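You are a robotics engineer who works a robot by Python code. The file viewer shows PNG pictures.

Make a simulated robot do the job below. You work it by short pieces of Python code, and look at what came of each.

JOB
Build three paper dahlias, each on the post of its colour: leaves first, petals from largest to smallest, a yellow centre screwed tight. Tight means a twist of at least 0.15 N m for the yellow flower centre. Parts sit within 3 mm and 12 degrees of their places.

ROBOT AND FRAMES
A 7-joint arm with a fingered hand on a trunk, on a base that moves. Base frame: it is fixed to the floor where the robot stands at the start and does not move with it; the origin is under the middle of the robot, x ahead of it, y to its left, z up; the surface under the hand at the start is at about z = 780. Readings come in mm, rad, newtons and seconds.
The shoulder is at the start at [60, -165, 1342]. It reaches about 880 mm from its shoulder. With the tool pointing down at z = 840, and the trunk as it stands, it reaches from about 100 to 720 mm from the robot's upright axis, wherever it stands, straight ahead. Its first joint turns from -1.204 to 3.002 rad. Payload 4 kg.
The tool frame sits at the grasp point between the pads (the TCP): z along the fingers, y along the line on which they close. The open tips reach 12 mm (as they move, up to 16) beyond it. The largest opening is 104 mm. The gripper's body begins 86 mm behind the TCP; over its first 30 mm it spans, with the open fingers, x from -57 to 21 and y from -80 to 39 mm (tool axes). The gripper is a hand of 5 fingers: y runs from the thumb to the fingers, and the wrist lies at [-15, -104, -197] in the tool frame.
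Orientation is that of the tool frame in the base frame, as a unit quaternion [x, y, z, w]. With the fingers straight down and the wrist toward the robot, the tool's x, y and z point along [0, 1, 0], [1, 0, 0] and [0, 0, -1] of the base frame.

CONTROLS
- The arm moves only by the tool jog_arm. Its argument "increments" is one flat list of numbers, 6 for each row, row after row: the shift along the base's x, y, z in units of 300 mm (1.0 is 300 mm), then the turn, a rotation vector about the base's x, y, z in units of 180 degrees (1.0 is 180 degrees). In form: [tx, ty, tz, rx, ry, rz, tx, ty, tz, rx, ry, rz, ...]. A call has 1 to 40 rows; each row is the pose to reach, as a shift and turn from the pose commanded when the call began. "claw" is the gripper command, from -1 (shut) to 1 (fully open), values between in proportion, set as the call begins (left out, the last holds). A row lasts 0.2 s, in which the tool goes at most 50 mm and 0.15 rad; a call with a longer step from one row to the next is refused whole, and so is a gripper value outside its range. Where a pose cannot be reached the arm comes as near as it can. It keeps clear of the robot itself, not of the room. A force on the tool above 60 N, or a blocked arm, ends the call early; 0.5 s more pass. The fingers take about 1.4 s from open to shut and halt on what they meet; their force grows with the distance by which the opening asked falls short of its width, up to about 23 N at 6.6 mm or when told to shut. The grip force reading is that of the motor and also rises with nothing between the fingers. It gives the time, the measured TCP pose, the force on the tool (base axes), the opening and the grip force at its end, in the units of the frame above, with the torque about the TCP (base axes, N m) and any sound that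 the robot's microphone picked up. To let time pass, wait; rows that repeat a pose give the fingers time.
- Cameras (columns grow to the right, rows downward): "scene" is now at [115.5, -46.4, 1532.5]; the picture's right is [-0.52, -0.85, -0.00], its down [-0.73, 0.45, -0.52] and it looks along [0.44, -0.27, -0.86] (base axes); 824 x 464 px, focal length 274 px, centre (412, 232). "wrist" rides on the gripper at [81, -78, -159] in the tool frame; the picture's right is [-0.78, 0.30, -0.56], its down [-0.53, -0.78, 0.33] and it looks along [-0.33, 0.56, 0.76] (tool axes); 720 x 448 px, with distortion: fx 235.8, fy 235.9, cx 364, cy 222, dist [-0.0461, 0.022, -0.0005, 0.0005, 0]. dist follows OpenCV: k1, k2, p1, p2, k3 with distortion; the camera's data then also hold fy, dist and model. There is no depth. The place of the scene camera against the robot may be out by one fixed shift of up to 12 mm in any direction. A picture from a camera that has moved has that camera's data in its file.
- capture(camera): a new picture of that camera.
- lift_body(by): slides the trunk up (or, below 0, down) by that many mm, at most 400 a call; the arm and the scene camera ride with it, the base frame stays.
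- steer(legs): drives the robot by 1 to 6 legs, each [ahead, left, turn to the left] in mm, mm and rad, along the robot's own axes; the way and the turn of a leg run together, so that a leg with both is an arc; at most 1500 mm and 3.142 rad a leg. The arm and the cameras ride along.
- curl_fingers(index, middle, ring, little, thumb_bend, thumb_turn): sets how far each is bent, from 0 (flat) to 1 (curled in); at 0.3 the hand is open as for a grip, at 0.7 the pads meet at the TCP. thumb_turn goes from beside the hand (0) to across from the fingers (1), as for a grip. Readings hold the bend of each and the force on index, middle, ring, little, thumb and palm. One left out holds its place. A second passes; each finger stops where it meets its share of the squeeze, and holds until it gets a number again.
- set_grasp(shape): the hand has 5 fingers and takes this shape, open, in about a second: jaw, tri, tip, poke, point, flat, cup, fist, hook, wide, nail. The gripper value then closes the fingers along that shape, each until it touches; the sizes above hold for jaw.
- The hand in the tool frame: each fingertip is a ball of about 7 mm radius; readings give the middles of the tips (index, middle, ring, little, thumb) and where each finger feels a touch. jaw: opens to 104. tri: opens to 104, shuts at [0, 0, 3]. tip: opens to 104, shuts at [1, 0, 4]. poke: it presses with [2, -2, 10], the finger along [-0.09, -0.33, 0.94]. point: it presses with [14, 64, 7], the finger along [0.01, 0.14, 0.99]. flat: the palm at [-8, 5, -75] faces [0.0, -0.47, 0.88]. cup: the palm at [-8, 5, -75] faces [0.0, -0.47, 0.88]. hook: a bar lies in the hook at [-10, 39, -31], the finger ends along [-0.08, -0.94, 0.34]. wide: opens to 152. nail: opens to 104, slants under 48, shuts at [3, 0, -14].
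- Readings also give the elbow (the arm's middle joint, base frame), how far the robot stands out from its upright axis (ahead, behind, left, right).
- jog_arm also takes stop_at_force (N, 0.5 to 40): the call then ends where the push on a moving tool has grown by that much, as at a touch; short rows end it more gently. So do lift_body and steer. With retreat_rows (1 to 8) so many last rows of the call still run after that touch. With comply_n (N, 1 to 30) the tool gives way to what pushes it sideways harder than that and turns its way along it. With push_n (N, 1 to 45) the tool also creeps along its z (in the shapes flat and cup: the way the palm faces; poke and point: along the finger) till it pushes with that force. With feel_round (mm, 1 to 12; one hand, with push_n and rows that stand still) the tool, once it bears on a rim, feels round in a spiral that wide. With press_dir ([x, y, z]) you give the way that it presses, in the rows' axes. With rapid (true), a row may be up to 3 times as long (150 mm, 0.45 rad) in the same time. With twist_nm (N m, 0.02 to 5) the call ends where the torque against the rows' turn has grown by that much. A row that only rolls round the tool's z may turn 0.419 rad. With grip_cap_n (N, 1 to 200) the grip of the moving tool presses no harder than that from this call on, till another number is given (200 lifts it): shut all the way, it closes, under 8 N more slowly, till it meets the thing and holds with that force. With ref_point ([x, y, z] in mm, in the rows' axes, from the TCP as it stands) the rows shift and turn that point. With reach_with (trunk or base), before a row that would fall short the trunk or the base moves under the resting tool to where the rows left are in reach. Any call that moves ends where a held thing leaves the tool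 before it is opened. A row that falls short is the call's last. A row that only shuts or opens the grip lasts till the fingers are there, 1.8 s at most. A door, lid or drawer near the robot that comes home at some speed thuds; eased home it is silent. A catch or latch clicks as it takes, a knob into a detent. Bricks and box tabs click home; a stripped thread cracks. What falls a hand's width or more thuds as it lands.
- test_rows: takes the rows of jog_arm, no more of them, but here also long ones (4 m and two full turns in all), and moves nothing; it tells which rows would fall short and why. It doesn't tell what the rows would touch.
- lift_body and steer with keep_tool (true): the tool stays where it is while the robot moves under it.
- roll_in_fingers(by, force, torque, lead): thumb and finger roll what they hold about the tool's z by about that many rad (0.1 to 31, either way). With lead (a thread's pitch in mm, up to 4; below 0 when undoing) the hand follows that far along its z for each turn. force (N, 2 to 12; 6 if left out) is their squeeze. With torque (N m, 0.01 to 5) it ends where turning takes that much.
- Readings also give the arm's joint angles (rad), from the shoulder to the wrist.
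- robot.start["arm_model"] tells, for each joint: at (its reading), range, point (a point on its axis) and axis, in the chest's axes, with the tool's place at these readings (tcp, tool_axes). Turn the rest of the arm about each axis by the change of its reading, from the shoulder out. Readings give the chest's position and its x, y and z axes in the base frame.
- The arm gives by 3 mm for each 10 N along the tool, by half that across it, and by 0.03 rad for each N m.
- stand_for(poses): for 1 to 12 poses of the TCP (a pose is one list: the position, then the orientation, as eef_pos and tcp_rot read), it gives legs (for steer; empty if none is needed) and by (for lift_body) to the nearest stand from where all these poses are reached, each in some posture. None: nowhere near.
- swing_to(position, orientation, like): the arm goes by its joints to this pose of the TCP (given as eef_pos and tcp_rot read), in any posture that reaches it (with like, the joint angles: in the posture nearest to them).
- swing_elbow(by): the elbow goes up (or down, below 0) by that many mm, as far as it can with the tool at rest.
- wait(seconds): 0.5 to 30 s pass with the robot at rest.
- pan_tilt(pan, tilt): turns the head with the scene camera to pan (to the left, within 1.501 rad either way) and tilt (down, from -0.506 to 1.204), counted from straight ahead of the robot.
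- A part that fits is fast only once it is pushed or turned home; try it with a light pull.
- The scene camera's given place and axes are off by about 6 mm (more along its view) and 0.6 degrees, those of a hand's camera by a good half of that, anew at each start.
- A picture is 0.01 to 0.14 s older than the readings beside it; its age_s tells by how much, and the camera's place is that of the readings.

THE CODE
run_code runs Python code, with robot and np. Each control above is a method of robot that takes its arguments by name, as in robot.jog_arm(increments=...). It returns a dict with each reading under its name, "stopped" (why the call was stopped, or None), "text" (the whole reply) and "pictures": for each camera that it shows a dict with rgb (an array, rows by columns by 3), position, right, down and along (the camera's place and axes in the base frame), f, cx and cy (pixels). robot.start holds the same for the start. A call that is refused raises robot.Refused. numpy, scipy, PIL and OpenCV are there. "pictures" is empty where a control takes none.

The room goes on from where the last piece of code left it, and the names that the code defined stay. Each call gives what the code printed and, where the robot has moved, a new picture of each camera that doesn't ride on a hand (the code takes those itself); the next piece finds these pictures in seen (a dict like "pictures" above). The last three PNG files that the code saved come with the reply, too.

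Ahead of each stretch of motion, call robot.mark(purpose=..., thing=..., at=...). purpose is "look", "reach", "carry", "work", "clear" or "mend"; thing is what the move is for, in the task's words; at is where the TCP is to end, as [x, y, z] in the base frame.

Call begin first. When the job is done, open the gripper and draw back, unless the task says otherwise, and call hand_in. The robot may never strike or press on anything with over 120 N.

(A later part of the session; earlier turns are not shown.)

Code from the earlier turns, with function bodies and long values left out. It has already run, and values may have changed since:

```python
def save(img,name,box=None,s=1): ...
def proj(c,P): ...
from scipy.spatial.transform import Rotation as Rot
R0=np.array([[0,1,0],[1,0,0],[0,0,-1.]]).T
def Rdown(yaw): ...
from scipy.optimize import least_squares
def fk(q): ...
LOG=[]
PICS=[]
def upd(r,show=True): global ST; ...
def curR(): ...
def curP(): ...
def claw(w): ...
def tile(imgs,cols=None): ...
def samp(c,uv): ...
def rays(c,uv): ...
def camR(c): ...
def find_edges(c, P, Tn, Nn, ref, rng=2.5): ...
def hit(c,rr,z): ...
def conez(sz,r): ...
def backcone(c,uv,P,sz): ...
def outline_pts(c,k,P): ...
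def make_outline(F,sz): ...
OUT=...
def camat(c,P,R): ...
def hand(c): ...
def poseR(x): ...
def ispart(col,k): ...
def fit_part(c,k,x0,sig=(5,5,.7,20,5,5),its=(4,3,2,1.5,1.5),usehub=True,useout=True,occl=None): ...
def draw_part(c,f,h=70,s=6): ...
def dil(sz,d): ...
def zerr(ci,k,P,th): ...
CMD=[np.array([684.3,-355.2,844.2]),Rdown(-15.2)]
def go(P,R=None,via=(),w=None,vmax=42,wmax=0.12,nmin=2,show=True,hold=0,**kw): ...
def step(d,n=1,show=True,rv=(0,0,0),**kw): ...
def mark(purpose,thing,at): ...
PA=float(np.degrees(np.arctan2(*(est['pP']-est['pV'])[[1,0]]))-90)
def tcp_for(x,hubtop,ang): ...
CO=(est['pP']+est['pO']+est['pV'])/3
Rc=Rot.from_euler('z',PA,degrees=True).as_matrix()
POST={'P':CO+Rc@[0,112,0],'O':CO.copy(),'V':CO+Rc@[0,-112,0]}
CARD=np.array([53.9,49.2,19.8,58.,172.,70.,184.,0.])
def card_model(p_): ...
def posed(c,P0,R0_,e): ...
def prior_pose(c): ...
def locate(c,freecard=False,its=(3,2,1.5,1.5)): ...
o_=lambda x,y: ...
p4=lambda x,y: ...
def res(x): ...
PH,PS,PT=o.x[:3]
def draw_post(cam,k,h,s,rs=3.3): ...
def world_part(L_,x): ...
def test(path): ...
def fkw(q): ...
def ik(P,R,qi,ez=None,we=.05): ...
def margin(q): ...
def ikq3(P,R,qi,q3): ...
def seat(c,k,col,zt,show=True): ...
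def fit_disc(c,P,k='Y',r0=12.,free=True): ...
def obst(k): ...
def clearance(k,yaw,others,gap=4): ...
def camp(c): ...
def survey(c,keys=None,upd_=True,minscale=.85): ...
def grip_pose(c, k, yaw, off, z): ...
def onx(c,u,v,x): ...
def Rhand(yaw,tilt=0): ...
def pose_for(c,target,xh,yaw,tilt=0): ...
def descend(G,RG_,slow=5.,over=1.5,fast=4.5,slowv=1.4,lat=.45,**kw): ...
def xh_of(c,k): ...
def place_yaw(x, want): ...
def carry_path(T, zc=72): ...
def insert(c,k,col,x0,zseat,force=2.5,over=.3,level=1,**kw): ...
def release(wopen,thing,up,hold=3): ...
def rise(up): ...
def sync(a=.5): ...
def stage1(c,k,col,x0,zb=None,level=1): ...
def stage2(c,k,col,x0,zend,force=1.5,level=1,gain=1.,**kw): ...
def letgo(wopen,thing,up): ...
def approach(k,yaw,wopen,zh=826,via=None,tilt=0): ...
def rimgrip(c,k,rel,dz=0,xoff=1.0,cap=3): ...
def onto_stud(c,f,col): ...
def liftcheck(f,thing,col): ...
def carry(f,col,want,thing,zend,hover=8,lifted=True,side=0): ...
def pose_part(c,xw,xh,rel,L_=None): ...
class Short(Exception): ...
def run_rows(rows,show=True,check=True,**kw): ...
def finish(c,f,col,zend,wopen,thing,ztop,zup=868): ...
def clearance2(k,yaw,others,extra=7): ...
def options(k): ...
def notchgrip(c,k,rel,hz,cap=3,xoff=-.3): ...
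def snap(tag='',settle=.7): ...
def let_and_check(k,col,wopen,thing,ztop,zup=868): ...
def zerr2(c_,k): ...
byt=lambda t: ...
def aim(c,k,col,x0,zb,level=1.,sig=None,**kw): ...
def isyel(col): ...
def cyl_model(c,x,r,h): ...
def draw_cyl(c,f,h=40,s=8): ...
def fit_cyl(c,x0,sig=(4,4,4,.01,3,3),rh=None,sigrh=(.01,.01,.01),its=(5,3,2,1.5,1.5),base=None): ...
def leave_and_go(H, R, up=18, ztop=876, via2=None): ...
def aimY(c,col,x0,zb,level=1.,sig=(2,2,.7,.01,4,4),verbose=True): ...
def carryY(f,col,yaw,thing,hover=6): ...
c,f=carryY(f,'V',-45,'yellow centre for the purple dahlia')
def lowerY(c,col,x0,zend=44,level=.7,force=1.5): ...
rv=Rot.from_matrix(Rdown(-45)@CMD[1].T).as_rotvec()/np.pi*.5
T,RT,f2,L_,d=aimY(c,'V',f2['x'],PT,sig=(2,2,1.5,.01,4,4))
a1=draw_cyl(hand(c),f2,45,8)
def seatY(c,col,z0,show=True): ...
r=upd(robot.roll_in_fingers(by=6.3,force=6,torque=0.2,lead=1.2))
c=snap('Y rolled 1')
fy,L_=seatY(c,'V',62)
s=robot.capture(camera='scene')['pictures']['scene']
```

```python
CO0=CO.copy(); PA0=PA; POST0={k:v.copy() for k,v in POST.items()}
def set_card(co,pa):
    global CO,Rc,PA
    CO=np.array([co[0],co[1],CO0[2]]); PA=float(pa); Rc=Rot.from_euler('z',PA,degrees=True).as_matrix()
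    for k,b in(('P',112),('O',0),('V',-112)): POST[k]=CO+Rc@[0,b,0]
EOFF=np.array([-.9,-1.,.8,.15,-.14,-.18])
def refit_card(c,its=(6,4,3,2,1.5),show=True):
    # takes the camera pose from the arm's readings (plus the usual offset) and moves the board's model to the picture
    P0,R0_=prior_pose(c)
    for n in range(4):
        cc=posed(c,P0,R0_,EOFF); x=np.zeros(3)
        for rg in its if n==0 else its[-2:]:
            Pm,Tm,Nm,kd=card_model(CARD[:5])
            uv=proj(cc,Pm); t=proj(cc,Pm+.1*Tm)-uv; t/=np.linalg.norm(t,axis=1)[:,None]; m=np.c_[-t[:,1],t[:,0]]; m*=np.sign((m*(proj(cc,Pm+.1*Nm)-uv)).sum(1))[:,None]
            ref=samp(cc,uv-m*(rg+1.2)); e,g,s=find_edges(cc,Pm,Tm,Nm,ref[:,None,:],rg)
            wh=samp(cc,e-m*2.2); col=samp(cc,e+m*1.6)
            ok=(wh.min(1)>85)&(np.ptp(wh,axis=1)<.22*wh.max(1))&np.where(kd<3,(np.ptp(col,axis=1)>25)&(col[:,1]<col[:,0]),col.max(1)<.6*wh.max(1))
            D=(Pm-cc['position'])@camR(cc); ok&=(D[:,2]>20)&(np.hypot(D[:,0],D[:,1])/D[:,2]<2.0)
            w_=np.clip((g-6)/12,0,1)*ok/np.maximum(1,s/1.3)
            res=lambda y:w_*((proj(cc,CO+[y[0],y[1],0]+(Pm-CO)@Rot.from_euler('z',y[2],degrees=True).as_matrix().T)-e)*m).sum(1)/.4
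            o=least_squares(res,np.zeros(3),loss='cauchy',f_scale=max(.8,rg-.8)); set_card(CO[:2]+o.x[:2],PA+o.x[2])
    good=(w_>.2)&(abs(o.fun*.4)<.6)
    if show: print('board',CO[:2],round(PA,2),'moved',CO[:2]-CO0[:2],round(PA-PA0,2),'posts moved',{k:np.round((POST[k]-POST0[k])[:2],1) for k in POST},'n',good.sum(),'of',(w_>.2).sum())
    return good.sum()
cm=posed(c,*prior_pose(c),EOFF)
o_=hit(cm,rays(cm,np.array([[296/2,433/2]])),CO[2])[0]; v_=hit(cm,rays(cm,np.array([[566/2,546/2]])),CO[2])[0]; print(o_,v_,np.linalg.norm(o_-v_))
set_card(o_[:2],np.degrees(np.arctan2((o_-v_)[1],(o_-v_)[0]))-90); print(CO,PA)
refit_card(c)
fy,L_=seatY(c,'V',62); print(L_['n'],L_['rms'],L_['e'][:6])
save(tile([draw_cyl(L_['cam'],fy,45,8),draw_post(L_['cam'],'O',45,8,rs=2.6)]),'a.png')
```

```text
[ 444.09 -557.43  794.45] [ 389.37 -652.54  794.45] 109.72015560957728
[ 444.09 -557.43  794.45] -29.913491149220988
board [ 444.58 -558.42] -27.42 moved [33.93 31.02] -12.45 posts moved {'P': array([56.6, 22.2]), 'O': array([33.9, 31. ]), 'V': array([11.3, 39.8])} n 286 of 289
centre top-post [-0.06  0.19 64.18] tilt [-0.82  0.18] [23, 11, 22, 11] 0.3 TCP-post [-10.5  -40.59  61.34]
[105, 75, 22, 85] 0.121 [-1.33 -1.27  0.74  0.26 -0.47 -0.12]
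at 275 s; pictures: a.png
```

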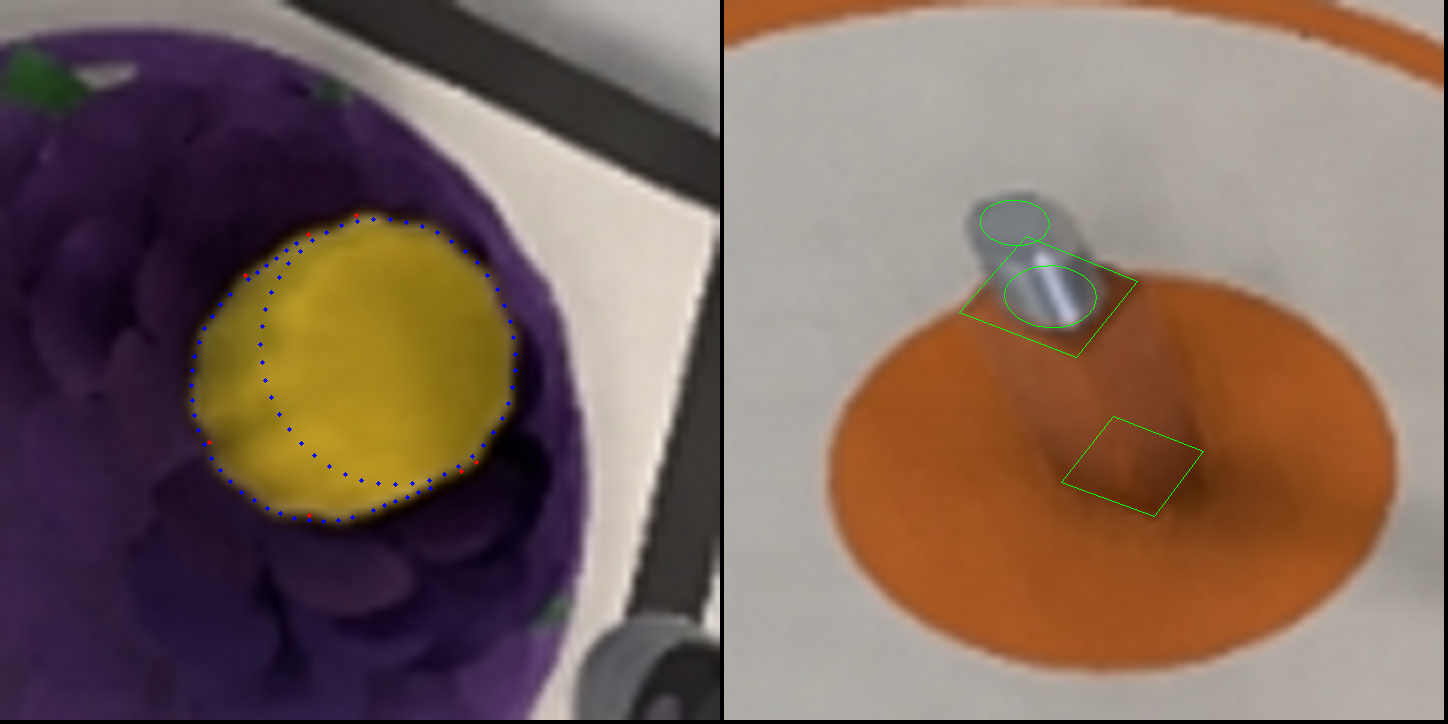

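```python
CMD[0]=curP(); CMD[1]=curR()
for l in LOG:
    if l.get('shape')=='tri': print(l['width'],l['fingertips'][0],l['fingertips'][1],l['fingertips'][4],l['finger forces'])
Pv=POST['V']+[0,0,63]
for y1 in(-160,-140,-120,-100,-85):
    print(y1,test([(CMD[0]+[0,0,25],CMD[1]),(Pv+[0,0,25],Rdown(-65)),(Pv,Rdown(-65)),(Pv,Rdown(y1))]))
for y1 in(-30,-15,0,15,30,50):
    print(y1,test([(CMD[0]+[0,0,25],CMD[1]),(Pv+[0,0,25],Rdown(-65)),(Pv,Rdown(-65)),(Pv,Rdown(y1))]))
print(robot.start['arm_model'])
```

```text
94.9 [8.3, 56.6, 2.7] [-8.8, 51.8, 4.4] [1.4, -57.7, 2.5] [0.1, 0.1, 0.0, 0.0, 0.0, 0.1]
99.2 [9.3, 58.8, 2.3] [-9.6, 58.9, 3.4] [0.0, -59.3, 1.5] [0.1, 0.0, 0.0, 0.0, 0.1, 0.1]
74.9 [7.4, 44.4, 4.2] [-9.3, 47.3, 4.3] [0.1, -39.1, 4.4] [0.1, 0.0, 0.0, 0.0, 1.1, 0.1]
97.8 [8.8, 57.5, 2.6] [-8.4, 59.0, 3.8] [0.7, -58.4, 1.0] [0.1, 0.0, 0.0, 0.0, 0.0, 0.0]
97.8 [8.8, 57.5, 2.6] [-8.4, 59.0, 3.8] [0.7, -58.4, 1.0] [0.0, 0.1, 0.0, 0.0, 0.0, 0.1]
94.0 [8.1, 58.2, 3.3] [-8.3, 51.5, 3.9] [2.4, -57.8, 2.5] [0.0, 0.0, 0.0, 0.0, 0.0, 0.1]
102.6 [8.3, 59.3, 2.8] [-9.0, 59.0, 4.4] [-0.5, -59.1, 1.9] [0.0, 0.0, 0.0, 0.1, 0.0, 0.0]
89.2 [8.6, 52.2, 4.1] [-8.8, 50.9, 3.7] [0.6, -52.3, 3.2] [0.0, 0.0, 0.1, 0.1, 0.1, 0.0]
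89.2 [8.6, 52.2, 4.1] [-8.8, 50.9, 3.7] [0.6, -52.3, 3.2] [0.1, 0.0, 0.0, 0.0, 0.1, 0.1]
75.6 [9.2, 42.4, 3.2] [-8.5, 40.6, 3.6] [0.7, -46.0, 3.2] [1.6, 0.7, 0.0, 0.0, 2.5, 0.0]
73.2 [9.2, 42.4, 3.2] [-8.5, 42.1, 4.1] [0.2, -46.3, 3.0] [2.3, 0.5, 0.1, 0.0, 2.9, 0.0]
73.2 [9.2, 42.4, 3.2] [-8.5, 42.1, 4.1] [0.2, -46.3, 3.0] [2.3, 0.5, 0.0, 0.1, 2.8, 0.1]
74.9 [9.2, 42.4, 3.2] [-9.0, 39.6, 4.2] [0.3, -46.2, 4.4] [2.0, 0.2, 0.0, 0.0, 2.2, 0.0]
74.9 [9.2, 42.4, 3.2] [-9.0, 39.6, 4.2] [0.3, -46.2, 4.4] [1.9, 0.2, 0.0, 0.0, 2.3, 0.0]
72.0 [9.2, 42.4, 3.2] [-9.0, 39.6, 4.2] [0.6, -45.2, 3.5] [1.9, 0.1, 0.1, 0.0, 2.3, 0.0]
92.6 [9.6, 53.9, 4.4] [-9.2, 53.5, 4.5] [-0.1, -53.5, 4.0] [0.1, 0.0, 0.0, 0.1, 0.1, 0.0]
92.6 [9.6, 53.9, 4.4] [-9.2, 53.5, 4.5] [-0.1, -53.5, 4.0] [0.0, 0.0, 0.1, 0.1, 0.1, 0.0]
78.4 [8.8, 47.1, 3.7] [-9.2, 47.0, 4.6] [-0.4, -47.0, 2.4] [0.0, 0.1, 0.0, 0.1, 0.1, 0.0]
78.4 [8.8, 47.1, 3.7] [-9.2, 47.0, 4.6] [-0.4, -47.0, 2.4] [0.0, 0.0, 0.0, 0.1, 0.0, 0.0]
60.9 [8.9, 39.0, 4.5] [-8.9, 38.7, 4.3] [-0.1, -38.5, 3.4] [1.2, 1.7, 0.0, 0.0, 3.1, 0.0]
44.6 [9.4, 28.7, 3.9] [-8.7, 28.7, 3.9] [-0.2, -28.0, 3.3] [0.1, 0.1, 0.0, 0.0, 0.0, 0.1]
78.4 [8.9, 47.4, 4.3] [-8.2, 46.0, 4.8] [-0.4, -48.0, 3.6] [0.0, 0.0, 0.0, 0.0, 0.1, 0.0]
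78.5 [8.9, 47.4, 4.3] [-8.2, 46.0, 4.8] [-0.4, -48.0, 3.6] [0.0, 0.0, 0.1, 0.0, 0.1, 0.0]
60.3 [9.4, 35.3, 3.9] [-9.2, 37.8, 4.1] [-0.4, -40.6, 3.5] [0.8, 1.7, 0.0, 0.0, 2.6, 0.1]
60.3 [9.4, 35.3, 3.9] [-9.2, 37.8, 4.1] [-0.4, -40.6, 3.5] [0.8, 1.6, 0.0, 0.0, 2.6, 0.0]
45.2 [8.0, 26.4, 3.6] [-9.3, 30.4, 4.2] [-0.3, -31.0, 2.9] [0.0, 0.0, 0.1, 0.1, 0.0, 0.0]
-160 (16, 'every row is in reach')
-140 (15, 'every row is in reach')
-120 (13, 'every row is in reach')
-100 (11, 'every row is in reach')
-85 (10, 'every row is in reach')
-30 (11, 'every row is in reach')
-15 (13, 'every row is in reach')
0 (14, 'every row is in reach')
15 (15, 'every row is in reach')
30 (16, 'every row is in reach')
50 (18, 'every row is in reach')
{'at': [1.36188, 2.24624, -1.44286, 2.14431, 1.73678, -0.82798, -0.13212], 'range': [[-1.15192, 2.96706], [-0.40143, 2.56563], [-2.56563, 2.56563], [0.03491, 2.51327], [-2.86234, 2.86234], [-2.00713, 2.00713], [-3.00197, 3.00197]], 'point': [[60.3, -89.6, 0.3], [60.3, -159.6, 0.5], [-2.1, -239.1, 14.1], [-132.0, -437.1, 45.1], [-32.3, -467.0, 36.7], [183.1, -488.3, 14.9], [216.2, -488.6, -29.1]], 'axis': [[0.0, -1.0, 0.004], [-0.2076, -0.004, -0.9782], [-0.6116, -0.7799, 0.1329], [0.1085, 0.0837, 0.9906], [0.9901, -0.0978, -0.1002], [-0.1052, -0.9919, -0.0714], [0.6017, -0.0063, -0.7987]], 'slides': [False, False, False, False, False, False, False], 'tcp': [287.5, -474.8, -182.5], 'tool_axes': [[-0.0001, 1.0, -0.0079], [1.0, 0.0001, -0.0002], [-0.0002, -0.0079, -1.0]]}
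at 275 s; pictures: scene
```

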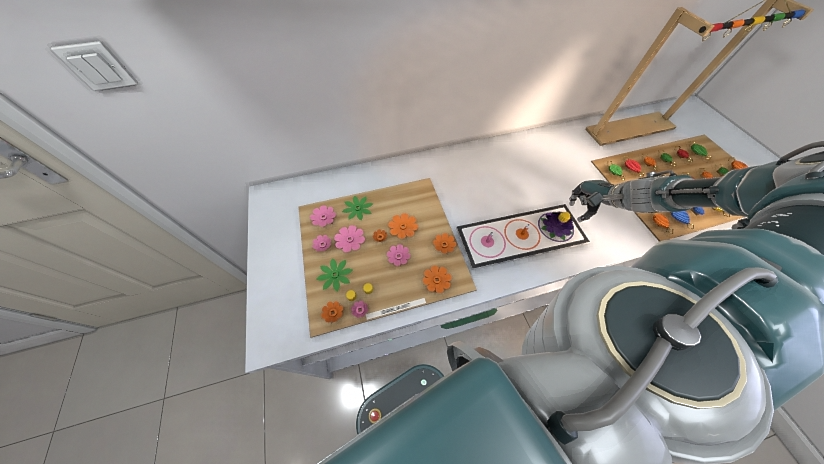

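```python
print({s:(round(float(np.hypot(*OUT[s][0][:,:2].T).max()),1),round(float(OUT[s][0][:,2].max()),1)) for s in OUT})
mark('mend','yellow centre on the purple dahlia',POST['V']+[0,0,63])
r=step([0,0,24],2)
r=upd(robot.set_grasp(shape='tri'))
r=go(POST['V']+[0,0,84]-EOFF[:3],Rdown(-35),w=38); print(r['fingertips'],r['joint angles']); sync(.5)
c=snap('tri over Y'); refit_card(c); fy,L_=seatY(c,'V',64)
save(tile([draw_cyl(L_['cam'],fy,60,6)]),'a.png')
```

```text
{0: (49.3, -2.7), 1: (45.8, 1.1), 2: (40.1, 3.6), 3: (34.1, 6.2), 4: (28.0, 7.2), 5: (22.1, 7.1)}
t 276.1 pos [384.4, -697.0, 879.5] q [0.842, 0.54, -0.006, -0.006] F [0.0, -0.6, -0.2] T [0.01, -0.02, 0.0] w 39.8 ff 0.1 stop None
   reading - commanded [1.  0.5 0.1] [-0.1  -0.06  0.1 ]
t 277.0 pos [384.4, -696.9, 879.5] q [0.842, 0.54, -0.006, -0.006] F [0.3, 0.1, -0.1] T [0.01, 0.02, -0.01] w 96.1 ff 0.0 stop None
t 278.6 pos [394.0, -656.2, 878.9] q [0.887, 0.461, -0.001, 0.001] F [0.4, -0.2, 0.3] T [0.0, 0.0, 0.01] w 36.9 ff 0.0 stop None
   reading - commanded [0.09 0.64 1.25] [-0.15  0.05 -0.08]
[[9.4, 24.7, 4.8], [-8.7, 24.7, 3.7], [-24.9, -7.2, -56.4], [-35.6, -8.0, -63.4], [-0.1, -25.9, 2.4]] [0.922, 1.766, -1.916, 1.497, 0.026, -0.101, 1.981]
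board [ 419.45 -549.54] -17.33 moved [ 8.79 39.89] -2.37 posts moved {'P': array([13.2, 38.6]), 'O': array([ 8.8, 39.9]), 'V': array([ 4.4, 41.2])} n 308 of 316
centre top-post [ 0.21  0.14 64.33] tilt [-0.13  0.01] [10, 7, 21, 6] 0.25 TCP-post [ 7.3  -1.08 83.87]
at 279 s; pictures: scene, a.png
```

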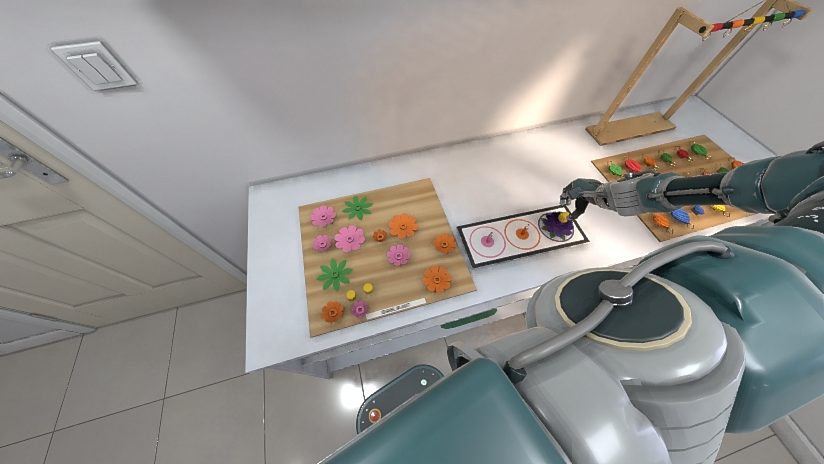

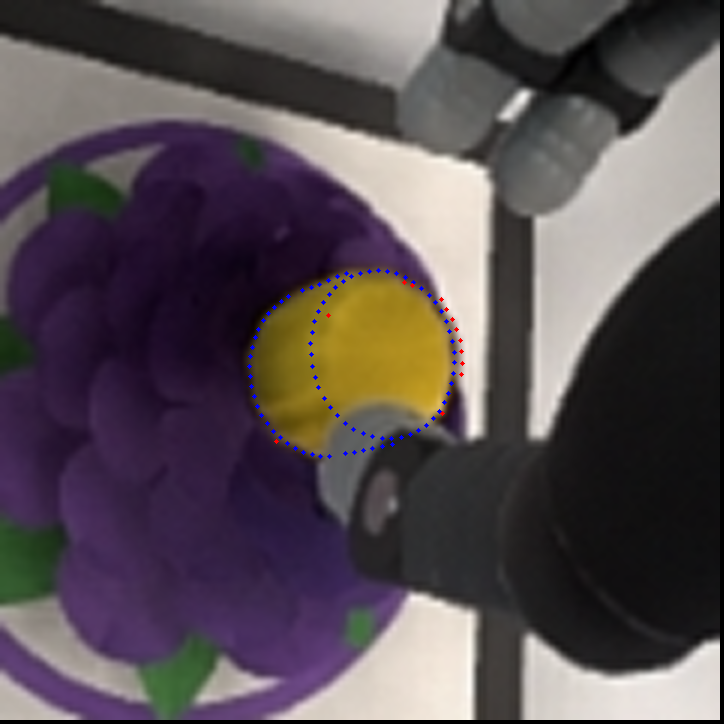

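```python
def to_centre(c,col,yaw,z,xo=-.9):
    L_=locate(c); R=Rdown(yaw); P=POST[col]+[0,0,z]-Rhand(yaw)@[xo,0,0]
    return CMD[0]+P-L_['P'], R@L_['R'].T@CMD[1], L_
G,RG_,L_=to_centre(c,'V',-35,63)
r=descend(G,RG_,slow=2,over=0,lat=.4,stop_at_force=3); print(r['finger forces'])
c=snap('tri low'); refit_card(c); fy,L_=seatY(c,'V',64); a1=draw_cyl(L_['cam'],fy,50,7)
print('centre in hand',(L_['R']@R0.T).T@(fy['x'][:3]-L_['P']),r['fingertips'])
save(a1,'a.png')
```

```text
t 280.2 pos [388.6, -655.9, 856.5] q [0.885, 0.465, -0.001, 0.001] F [0.7, 0.1, -0.6] T [-0.03, 0.0, -0.01] w 37.2 ff 0.0 stop None
   reading - commanded [ 1.2   0.06 -0.9 ] [0.09 0.04 0.21]
[0.0, 0.0, 0.0, 0.0, 0.0, 0.0]
board [ 420.59 -550.01] -17.48 moved [ 9.94 39.43] -2.51 posts moved {'P': array([14.7, 38.1]), 'O': array([ 9.9, 39.4]), 'V': array([ 5.2, 40.8])} n 288 of 296
centre top-post [-0.06  0.16 63.77] tilt [-0.25 -0.18] [19, 13, 23, 12] 0.25 TCP-post [ 0.29 -0.38 62.52]
centre in hand [-0.59  0.25  1.25] [[9.7, 26.0, 4.2], [-9.2, 25.8, 4.4], [-24.9, -7.2, -56.4], [-35.7, -8.4, -62.4], [-0.7, -27.0, 3.5]]
at 280 s; pictures: scene, a.png
```

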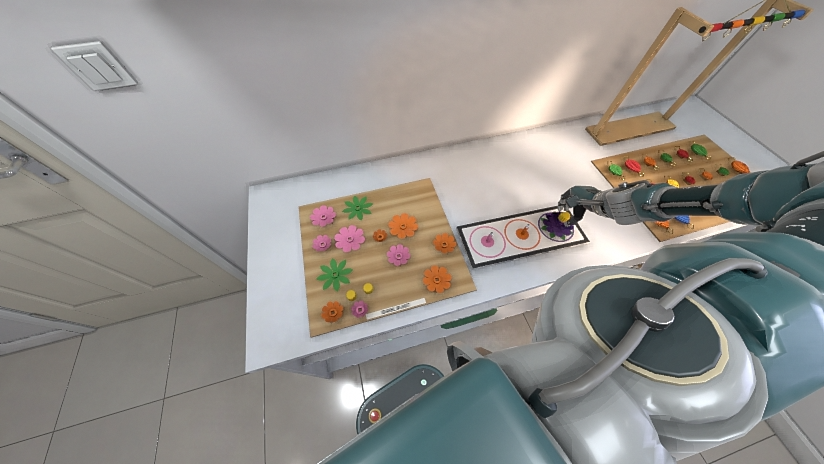

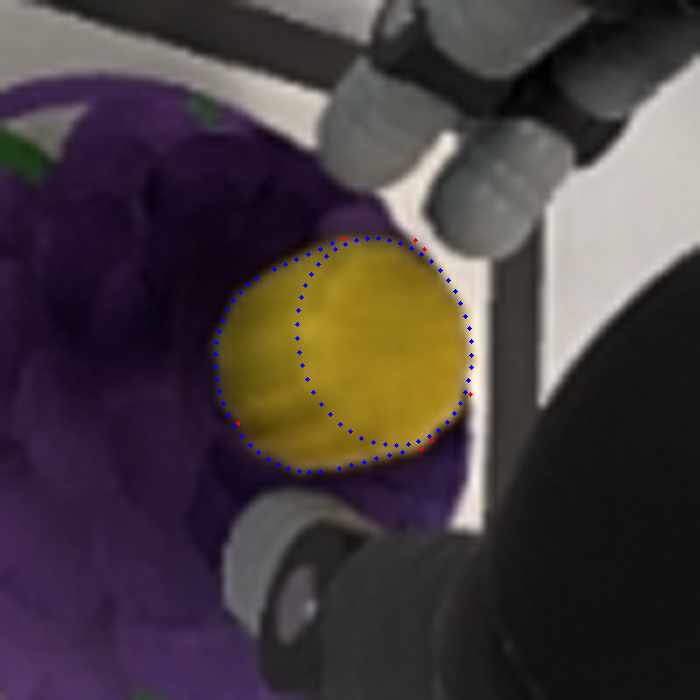

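```python
mark('work','yellow centre on the purple dahlia',POST['V']+[0,0,61])
r=run_rows([[0]*6],claw=-1,grip_cap_n=10); print(r['finger forces'],r['fingertips'],r.get('touch'))
def stateY(tag,col,z0=63):
    c=snap(tag); refit_card(c); fy,L_=seatY(c,col,z0); xh=(L_['R']@R0.T).T@(POST[col]+[0,0,fy['x'][2]-POST[col][2]]-L_['P'])
    print('axis in hand',xh,'yaw',round(np.degrees(np.arctan2(*(L_['R']@R0.T)[[1,0],0])),1)); return c,fy,L_,xh
c,fy,L_,xh=stateY('tri shut','V'); save(draw_cyl(L_['cam'],fy,50,7),'a.png')
```

```text
t 281.5 pos [389.1, -656.1, 856.0] q [0.885, 0.465, 0.0, 0.0] F [1.0, -0.5, 0.6] T [0.05, -0.03, 0.01] w 20.5 ff 10.2 stop None
   reading - commanded [ 1.7  -0.14 -1.4 ] [ 0.24 -0.    0.21]
[3.5, 3.4, 0.0, 0.0, 5.9, 0.0] [[8.9, 15.1, 3.8], [-9.3, 15.6, 3.4], [-25.3, -5.9, -57.2], [-35.7, -8.2, -63.6], [-0.6, -17.8, 3.2]] [[6.6, 10.9, 3.9], [-5.4, 10.6, 3.4], None, None, [-0.5, -13.4, 3.1]]
board [ 420.35 -549.77] -17.55 moved [ 9.7  39.67] -2.58 posts moved {'P': array([14.5, 38.3]), 'O': array([ 9.7, 39.7]), 'V': array([ 4.9, 41.1])} n 287 of 290
centre top-post [-0.75 -0.15 63.03] tilt [-1.03 -3.83] [25, 12, 16, 7] 0.29 TCP-post [ 1.02 -0.7  62.08]
axis in hand [-1.24 -0.01  0.95] yaw -34.9
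at 282 s; pictures: scene, a.png
```

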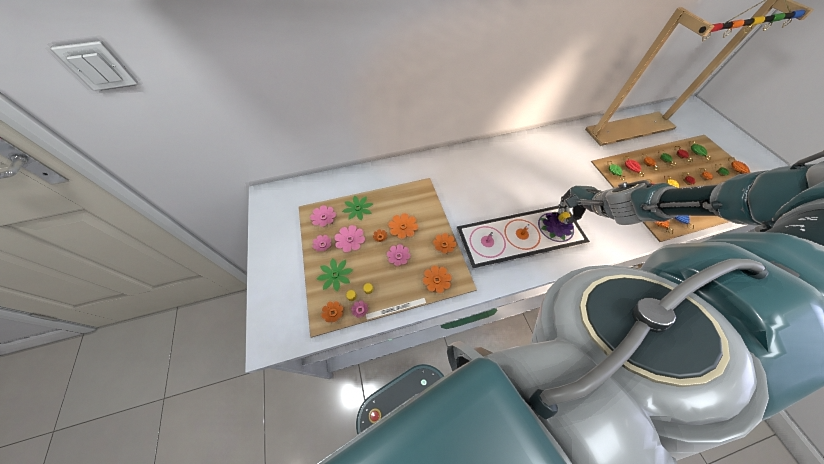

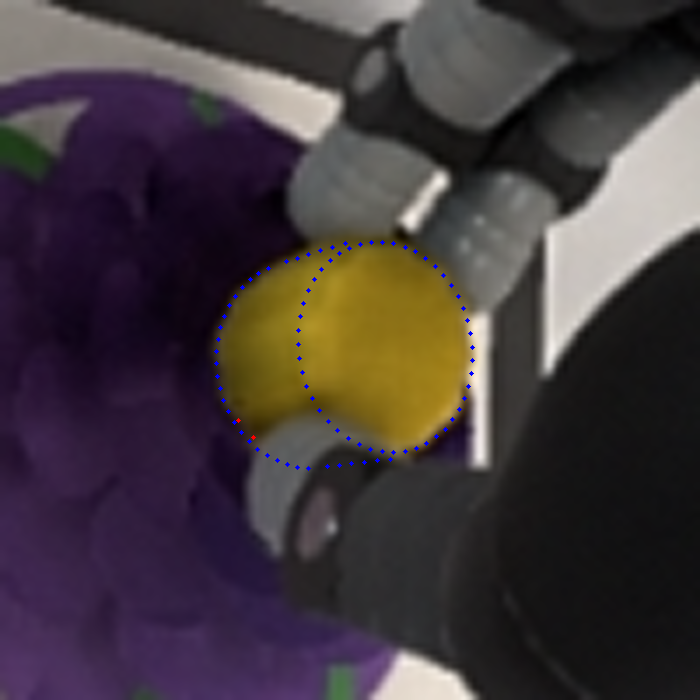

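```python
def twist(deg,xh,per=7.,tw=.16,push=3,**kw):
    n=max(2,int(np.ceil(abs(deg)/per))); v=np.minimum(1,np.minimum((np.arange(n+1)+.5)/1.5,(n+.5-np.arange(n+1))/1.5)); s=np.cumsum(v)/v.sum()
    ref=(CMD[1]@R0.T)@np.r_[xh[:2],0]; rows=np.c_[np.zeros((len(s),5)),-deg*s/180]
    P0,R0_=CMD[0].copy(),CMD[1].copy(); p0=curP()
    if tw: kw['twist_nm']=tw
    if push: kw['push_n']=push
    r=run_rows(rows,ref_point=[float(a) for a in ref],**kw)
    a=Rot.from_matrix(curR()@R0_.T).as_rotvec()[2] if r['stopped'] else np.radians(-deg); Rz=Rot.from_euler('z',a).as_matrix()
    CMD[0]=P0+ref-Rz@ref; CMD[1]=Rz@R0_
    if push: CMD[0][2]+=curP()[2]-p0[2]
    print('turned',round(np.degrees(a),1),r['finger forces'],r['joint angles']); return r
r=twist(70,[-1.4,0]); print(r['text'].split('\n')[-3:],r['fingertips'],r.get('touch'))
c,fy,L_,xh=stateY('twist 1','V'); save(draw_cyl(L_['cam'],fy,50,7),'a.png')
```

```text
t 284.2 pos [386.4, -655.8, 855.0] q [0.991, -0.13, 0.0, 0.0] F [-0.9, -2.0, 2.7] T [0.01, -0.02, 0.02] w 19.4 ff 10.7 stop None
   reading - commanded [0. 0. 0.] [0. 0. 0.]
turned -70.0 [5.2, 5.0, 0.0, 0.1, 8.5, 0.0] [1.021, 1.571, -1.887, 1.503, 0.857, -0.997, 2.272]
['chest position: [120.7, -6.0, 1312.7]', 'chest axes: [[1.0, -0.0003, -0.0007], [0.0003, 1.0, 0.0044], [0.0007, -0.0044, 1.0]]', 'head pan, tilt: [-0.548, 1.026]'] [[8.9, 15.1, 3.8], [-8.5, 14.7, 3.2], [-24.2, -5.3, -65.1], [-37.8, -4.8, -71.1], [0.4, -17.8, 1.7]] [[5.5, 10.6, 4.3], [-7.5, 10.4, 4.1], None, None, [-0.2, -13.0, 3.4]]
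board [ 419.07 -549.13] -17.61 moved [ 8.42 40.31] -2.64 posts moved {'P': array([13.4, 38.9]), 'O': array([ 8.4, 40.3]), 'V': array([ 3.5, 41.8])} n 185 of 200
centre top-post [-0.15  0.2  62.98] tilt [-1.41  0.48] [22, 0, 16, 7] 0.28 TCP-post [-0.08 -1.11 61.1 ]
axis in hand [-1.09 -0.21  1.88] yaw -105.0
at 284 s; pictures: scene, a.png
```

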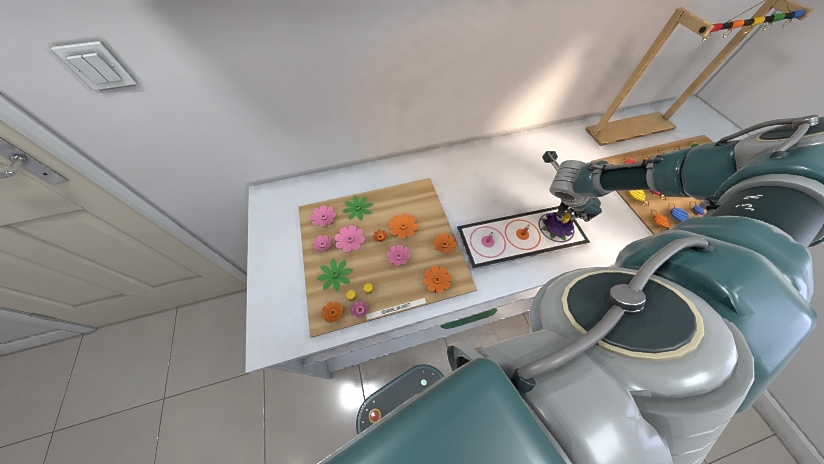

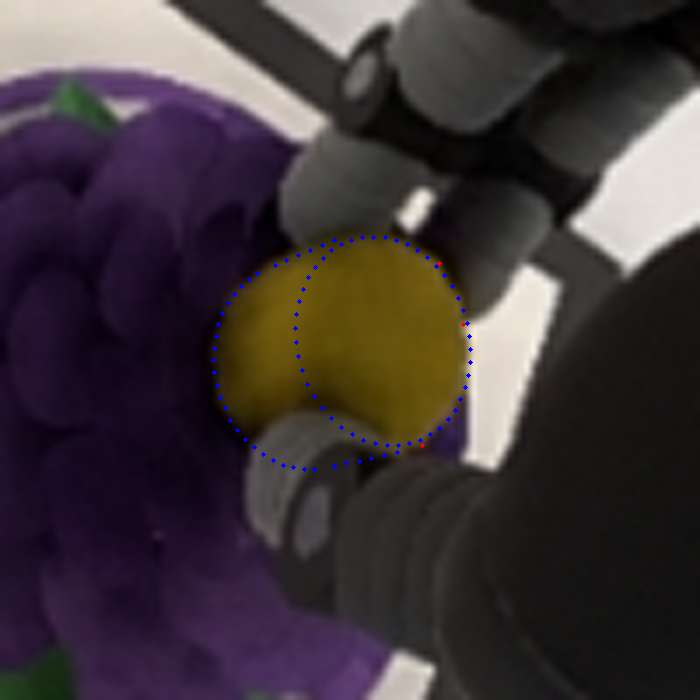

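```python
r=twist(50,[-1.3,0]); print(r.get('touch'))
c,fy,L_,xh=stateY('twist 1b','V'); a1=draw_cyl(L_['cam'],fy,50,7)
r=run_rows([[0]*6],claw=claw(33),grip_cap_n=200); print(r['finger forces'],r['fingertips'])
c,fy,L_,xh=stateY('twist 1 open','V'); save(tile([a1,draw_cyl(L_['cam'],fy,50,7)]),'a.png')
```

```text
t 286.3 pos [384.9, -655.6, 854.7] q [0.844, -0.536, -0.004, 0.001] F [-0.4, -2.6, 3.0] T [-0.02, 0.01, 0.01] w 19.6 ff 10.6 stop None
   reading - commanded [0. 0. 0.] [0. 0. 0.]
turned -50.0 [5.6, 5.3, 0.0, 0.0, 8.4, 0.0] [1.009, 1.37, -1.777, 1.121, 1.393, -1.367, 2.573]
[[5.5, 10.9, 4.3], [-6.9, 10.7, 2.2], None, None, [-0.1, -12.1, 3.1]]
board [ 419.12 -548.92] -17.9 moved [ 8.47 40.52] -2.94 posts moved {'P': array([14. , 38.9]), 'O': array([ 8.5, 40.5]), 'V': array([ 3. , 42.1])} n 167 of 224
centre top-post [-1.64  0.51 62.24] tilt [-0.76 -5.61] [20, 12, 14, 6] 0.29 TCP-post [-0.61 -0.35 60.42]
axis in hand [-0.69 -0.06  1.82] yaw -154.8
t 288.4 pos [386.0, -655.8, 854.2] q [0.844, -0.536, -0.004, 0.0] F [0.0, 0.4, 0.9] T [-0.01, -0.01, -0.01] w 33.4 ff 0.0 stop None
   reading - commanded [ 0.96  0.01 -1.9 ] [ 0.12  0.18 -0.06]
[0.0, 0.0, 0.0, 0.0, 0.1, 0.0] [[8.2, 23.0, 4.0], [-8.4, 24.5, 3.8], [-25.3, -6.8, -55.2], [-36.2, -8.2, -61.5], [-0.3, -24.0, 1.7]]
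board [ 419.5  -548.65] -17.68 moved [ 8.85 40.79] -2.71 posts moved {'P': array([13.9, 39.3]), 'O': array([ 8.8, 40.8]), 'V': array([ 3.8, 42.3])} n 123 of 208
centre top-post [ 0.18 -0.03 63.79] tilt [-0.02 -0.02] [21, 10, 18, 11] 0.3 TCP-post [-0.99 -0.29 59.45]
axis in hand [-0.99  0.14  4.35] yaw -154.7
at 288 s; pictures: scene, a.png
```

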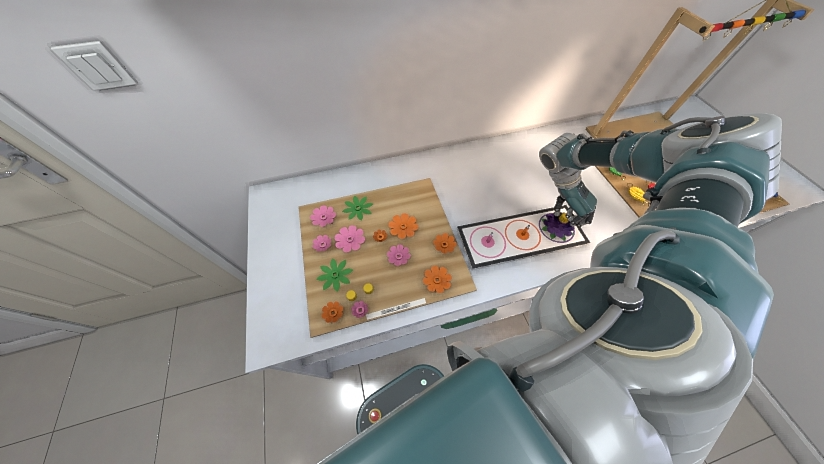

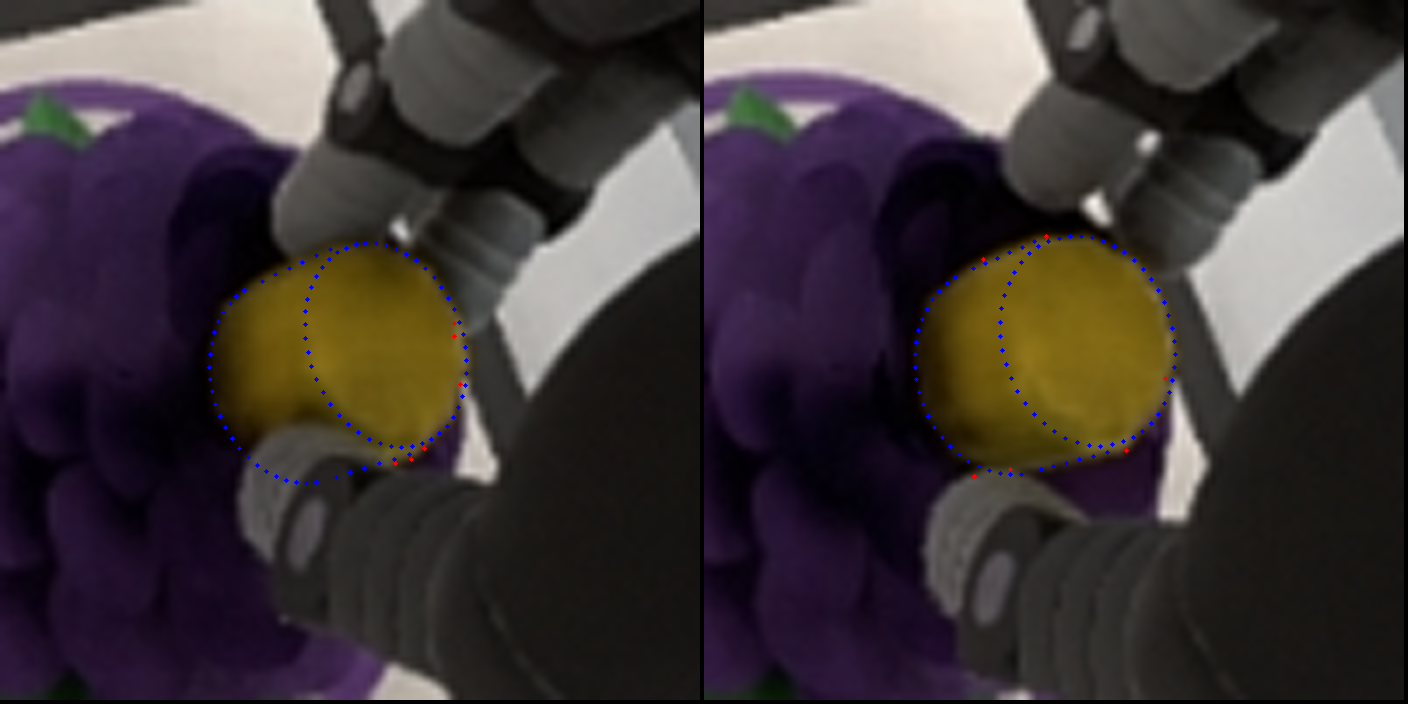

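```python
def swing_back(c,col,yaw,z,per=11.,xo=-1.):
    G,RG_,L_=to_centre(c,col,yaw,z,xo); d=G-CMD[0]; rv=Rot.from_matrix(RG_@CMD[1].T).as_rotvec()
    n=max(2,int(np.ceil(np.degrees(np.linalg.norm(rv))/per))); v=np.minimum(1,np.minimum((np.arange(n+1)+.5)/1.5,(n+.5-np.arange(n+1))/1.5)); s=np.cumsum(v)/v.sum()
    rows=np.c_[np.outer(s,d/300),np.outer(s,rv/np.pi)]; rows[:,2]=(np.minimum(1,s*6)*d[2]+1.5*np.minimum(1,np.minimum(s,1-s)*6))/300
    return run_rows(rows)
try: r=swing_back(c,'V',-35,62,per=8)
except Exception as e: print(repr(e))
print(r['joint angles'])
c,fy,L_,xh=stateY('back 1','V'); save(draw_cyl(L_['cam'],fy,50,7),'a.png')
```

```text
t 292.6 pos [387.3, -657.0, 855.1] q [0.887, 0.462, -0.003, -0.002] F [0.1, 0.5, 0.6] T [0.04, -0.02, -0.02] w 33.4 ff 0.1 stop None
   reading - commanded [ 0.45 -0.91 -3.55] [-0.1   0.18  0.1 ]
[1.14, 1.738, -2.154, 1.452, -0.176, -0.096, 2.161]
board [ 419.1  -549.48] -18.13 moved [ 8.45 39.95] -3.16 posts moved {'P': array([14.4, 38.2]), 'O': array([ 8.4, 40. ]), 'V': array([ 2.5, 41.7])} n 188 of 289
centre top-post [-0.01 -0.02 63.09] tilt [-0.72 -1.53] [20, 14, 21, 12] 0.28 TCP-post [ 2.18 -1.45 61.24]
axis in hand [-2.63 -0.08  1.82] yaw -35.3
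at 293 s; pictures: scene, a.png
```

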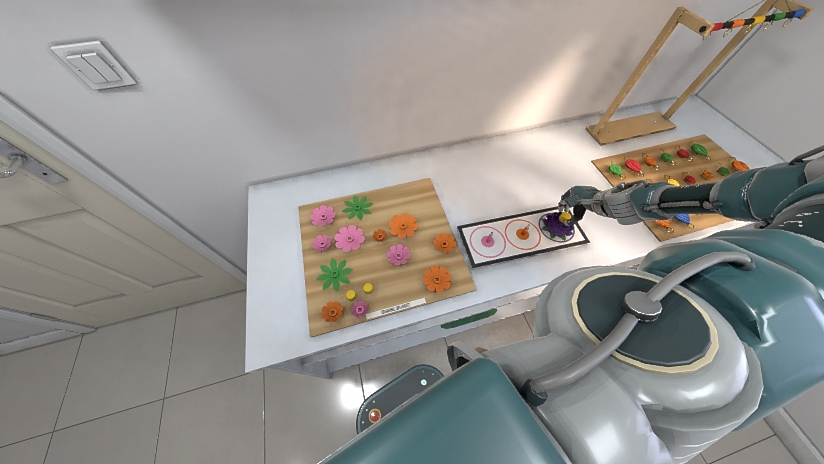

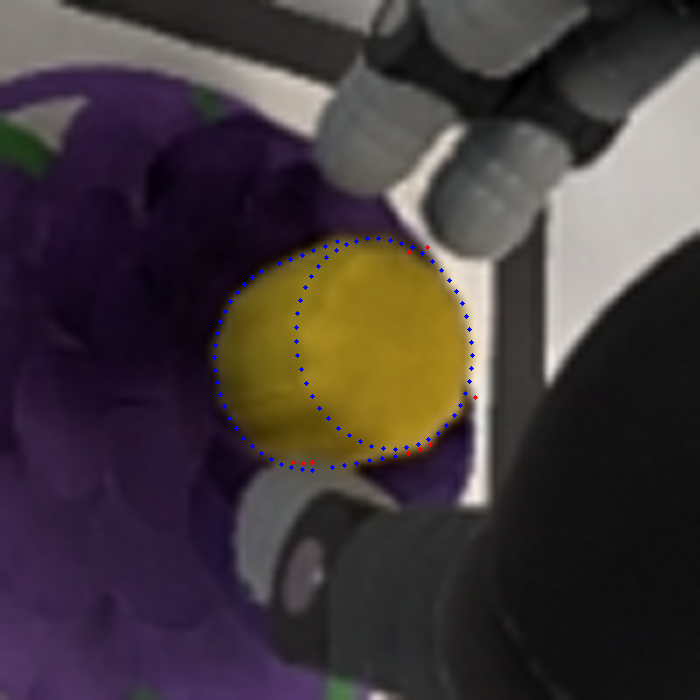

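```python
_refit_coarse=refit_card
def locate_loose(c):
    # camera pose against the board, barely tied to the arm's readings
    L_=locate(c,its=(4,3,2,1.5)); c2=dict(c); 
    global prior_pose
    keep=prior_pose
    try:
        for i in range(2):
            P,R=L_['P'],L_['R']; prior_pose=lambda cc:(P,R); L_=locate(c,its=(2,1.5,1.5))
    finally: prior_pose=keep
    return L_
def refit_card(c,show=True,coarse=False):
    if coarse: _refit_coarse(c,show=False)
    L_=locate_loose(c); P0,R0_=prior_pose(c); Pt=P0+EOFF[:3]; Rt=Rot.from_rotvec(np.radians(EOFF[3:])).as_matrix()@R0_
    a=Rot.from_matrix(Rt@L_['R'].T).as_rotvec()[2]; Rz=Rot.from_euler('z',a).as_matrix()
    set_card((Pt+Rz@(CO-L_['P']))[:2],PA+np.degrees(a))
    if show: print('board moved',(CO-CO0)[:2],round(PA-PA0,2),'n',L_['n'],L_['rms'],'z err',round(L_['P'][2]-Pt[2],1))
def heightY(c,col,z0=63):
    L_=locate_loose(c); f=fit_cyl(L_['cam'],[*(POST[col]+[0,0,z0]),0,0,0],sig=(.02,.02,4,.01,.02,.02),its=(4,3,2,1.5,1.5)); return f,L_
for p in PICS:
    if p.get('tag') in('tri over Y','tri low','tri shut','twist 1','twist 1b','twist 1 open','back 1'):
        refit_card(p); f_,L_=heightY(p,'V'); print('   ',p['tag'],round(f_['x'][2]-CO[2],2),f_['n'],f_['rms'],'TCP-post',L_['P']-POST['V'])
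CMD[0][2]=curP()[2]
```

```text
board moved [ 8.47 40.1 ] -2.34 n [102, 85, 32, 94] 0.113 z err -1.1
    tri over Y 64.14 [11, 8, 21, 6] 0.31 TCP-post [ 7.28 -1.1  83.84]
board moved [ 9.86 39.7 ] -2.52 n [97, 83, 29, 81] 0.118 z err -0.8
    tri low 63.55 [19, 13, 24, 12] 0.27 TCP-post [ 0.26 -0.38 62.49]
board moved [ 9.41 39.92] -2.56 n [99, 83, 29, 79] 0.117 z err -1.0
    tri shut 63.4 [18, 12, 15, 7] 0.29 TCP-post [ 1.02 -0.72 62.05]
board moved [ 8.67 40.11] -2.67 n [64, 49, 22, 63] 0.124 z err -0.9
    twist 1 63.43 [20, 0, 16, 7] 0.32 TCP-post [-0.13 -1.11 61.12]
board moved [ 8.84 39.51] -3.15 n [80, 58, 21, 67] 0.119 z err -1.3
    twist 1b 63.47 [20, 7, 14, 7] 0.32 TCP-post [-0.59 -0.34 60.43]
board moved [ 9.48 39.43] -3.0 n [75, 58, 21, 67] 0.112 z err -2.0
    twist 1 open 63.5 [21, 10, 17, 12] 0.31 TCP-post [-0.96 -0.27 59.46]
board moved [ 7.96 39.87] -3.03 n [97, 84, 30, 81] 0.117 z err -2.0
    back 1 63.23 [19, 14, 18, 9] 0.27 TCP-post [ 2.17 -1.46 61.21]
at 293 s; pictures: none, as the robot has not moved
```

```python
def prof(deg,per):
    n=max(2,int(np.ceil(abs(deg)/per))); v=np.minimum(1,np.minimum((np.arange(n+1)+.5)/1.5,(n+.5-np.arange(n+1))/1.5)); return np.cumsum(v)/v.sum()
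def yaw_of(R): Rh=R@R0.T; return float(np.degrees(np.arctan2(Rh[1,0],Rh[0,0])))
def lookY(col,tag,z0=63):
    c=snap(tag,.5); refit_card(c); f_,L_=heightY(c,col,z0); h=f_['x'][2]-CO[2]
    xh=(L_['R']@R0.T).T@(POST[col]+[0,0,h]-L_['P']); print('   top',round(h,2),f_['n'],'axis in hand',xh,'TCP z',round(L_['P'][2]-CO[2],1),'yaw',round(yaw_of(L_['R']),1)); return c,f_,L_,h,xh
def fwd(L_,col,h,yend=-160,cap=10,tw=.12,sink=.7,xo=-1.1,per=8.):
    y0=yaw_of(CMD[1]); deg=y0-yend; s=np.r_[0,0,prof(deg,per)]
    z=max(h-1.2,61.); Pw=POST[col]+[0,0,z]-Rhand(y0)@[xo,0,0]; d=Pw-L_['P']
    ref=Rhand(y0)@[xo,0,0]
    rows=np.c_[np.tile(d/300,(len(s),1)),np.zeros((len(s),2)),-deg*s/180]; rows[:,2]-=sink*np.minimum(1,s*3)/300
    P0,R0_=CMD[0].copy(),CMD[1].copy()
    r=run_rows(rows,show=False,claw=-1,grip_cap_n=cap,ref_point=[float(a) for a in ref],twist_nm=tw)
    a=np.radians(((yaw_of(curR())-y0+90)%-360)-90+360 if False else (yaw_of(curR())-y0)) if r['stopped'] else np.radians(-deg); Rz=Rot.from_euler('z',a).as_matrix()
    CMD[0]=P0+d+ref-Rz@ref-[0,0,sink]; CMD[1]=Rz@R0_
    print('t',r['clock'],'turned',round(np.degrees(a),1),'F',r['contact_force'],'T',r['torque'],r['finger forces'],'w',r['width'],r['stopped'],curP()-CMD[0]); return r
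def back(yaw=-32,up=.7,xo=-1.1,per=8.4,w=33):
    y0=yaw_of(CMD[1]); deg=yaw-y0; s=np.r_[0,prof(deg,per)]; ref=Rhand(y0)@[xo,0,0]
    rows=np.c_[np.zeros((len(s),2)),(up*np.minimum(1,s*8)+1.5*np.minimum(1,np.minimum(s,1-s)*6))/300,np.zeros((len(s),2)),deg*s/180]
    P0,R0_=CMD[0].copy(),CMD[1].copy()
    r=run_rows(rows,show=False,claw=claw(w),grip_cap_n=200,ref_point=[float(a) for a in ref]); Rz=Rot.from_euler('z',deg,degrees=True).as_matrix()
    CMD[0]=P0+ref-Rz@ref+[0,0,up]; CMD[1]=Rz@R0_; print('t',r['clock'],'back',r['joint angles'],r['stopped'],curP()-CMD[0]); return r
c,f_,L_,h,xh=lookY('V','s2')
for i in range(3):
    r=fwd(L_,'V',h)
    if r['stopped']: break
    r=back(); c,f_,L_,h,xh=lookY('V','s',h)
    if np.linalg.norm(xh[:2])>4: break
save(draw_cyl(L_['cam'],f_,50,7),'a.png')
```

```text
board moved [ 7.95 39.87] -3.03 n [97, 84, 30, 81] 0.118 z err -0.2
   top 63.28 [20, 13, 19, 10] axis in hand [-2.63 -0.05  2.04] TCP z 61.2 yaw -35.2
t 297.4 turned -124.9 F [0.7, 0.4, -0.2] T [-0.05, 0.0, 0.02] [6.0, 5.6, 0.0, 0.1, 10.5, 0.0] w 17.9 None [0.86 0.71 1.54]
t 303.0 back [1.19, 1.749, -2.192, 1.442, -0.344, -0.056, 2.274] None [ 0.29  0.42 -0.66]
board moved [ 6.59 42.14] -3.41 n [98, 85, 31, 83] 0.107 z err -0.3
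   top 63.28 [18, 14, 20, 11] axis in hand [-3.78  0.5   1.52] TCP z 61.7 yaw -32.2
t 307.8 turned -128.0 F [1.5, -0.6, 0.9] T [0.02, 0.0, -0.04] [5.2, 5.3, 0.0, 0.0, 10.4, 0.0] w 17.7 None [0.24 0.66 2.18]
t 312.7 back [1.215, 1.754, -2.222, 1.443, -0.515, -0.054, 2.436] None [-1.93 -1.13 -1.92]
board moved [ 6.71 43.76] -4.29 n [98, 87, 31, 85] 0.115 z err -1.1
   top 63.04 [18, 14, 20, 11] axis in hand [-3.04  2.29  2.34] TCP z 60.7 yaw -32.1
t 316.9 turned -128.0 F [-0.8, -1.4, 0.8] T [0.0, 0.05, 0.02] [4.4, 7.1, 0.0, 0.1, 8.7, 0.0] w 15.8 None [ 0.85 -0.38  0.9 ]
t 322.5 back [1.124, 1.751, -2.143, 1.461, -0.548, -0.07, 2.487] None [2.49 0.62 0.6 ]
board moved [ 6.71 48.2 ] -4.62 n [98, 87, 32, 86] 0.119 z err 0.0
   top 62.48 [16, 14, 20, 8] axis in hand [-5.47  1.69 -1.76] TCP z 64.2 yaw -32.1
at 322 s; pictures: scene, a.png
```

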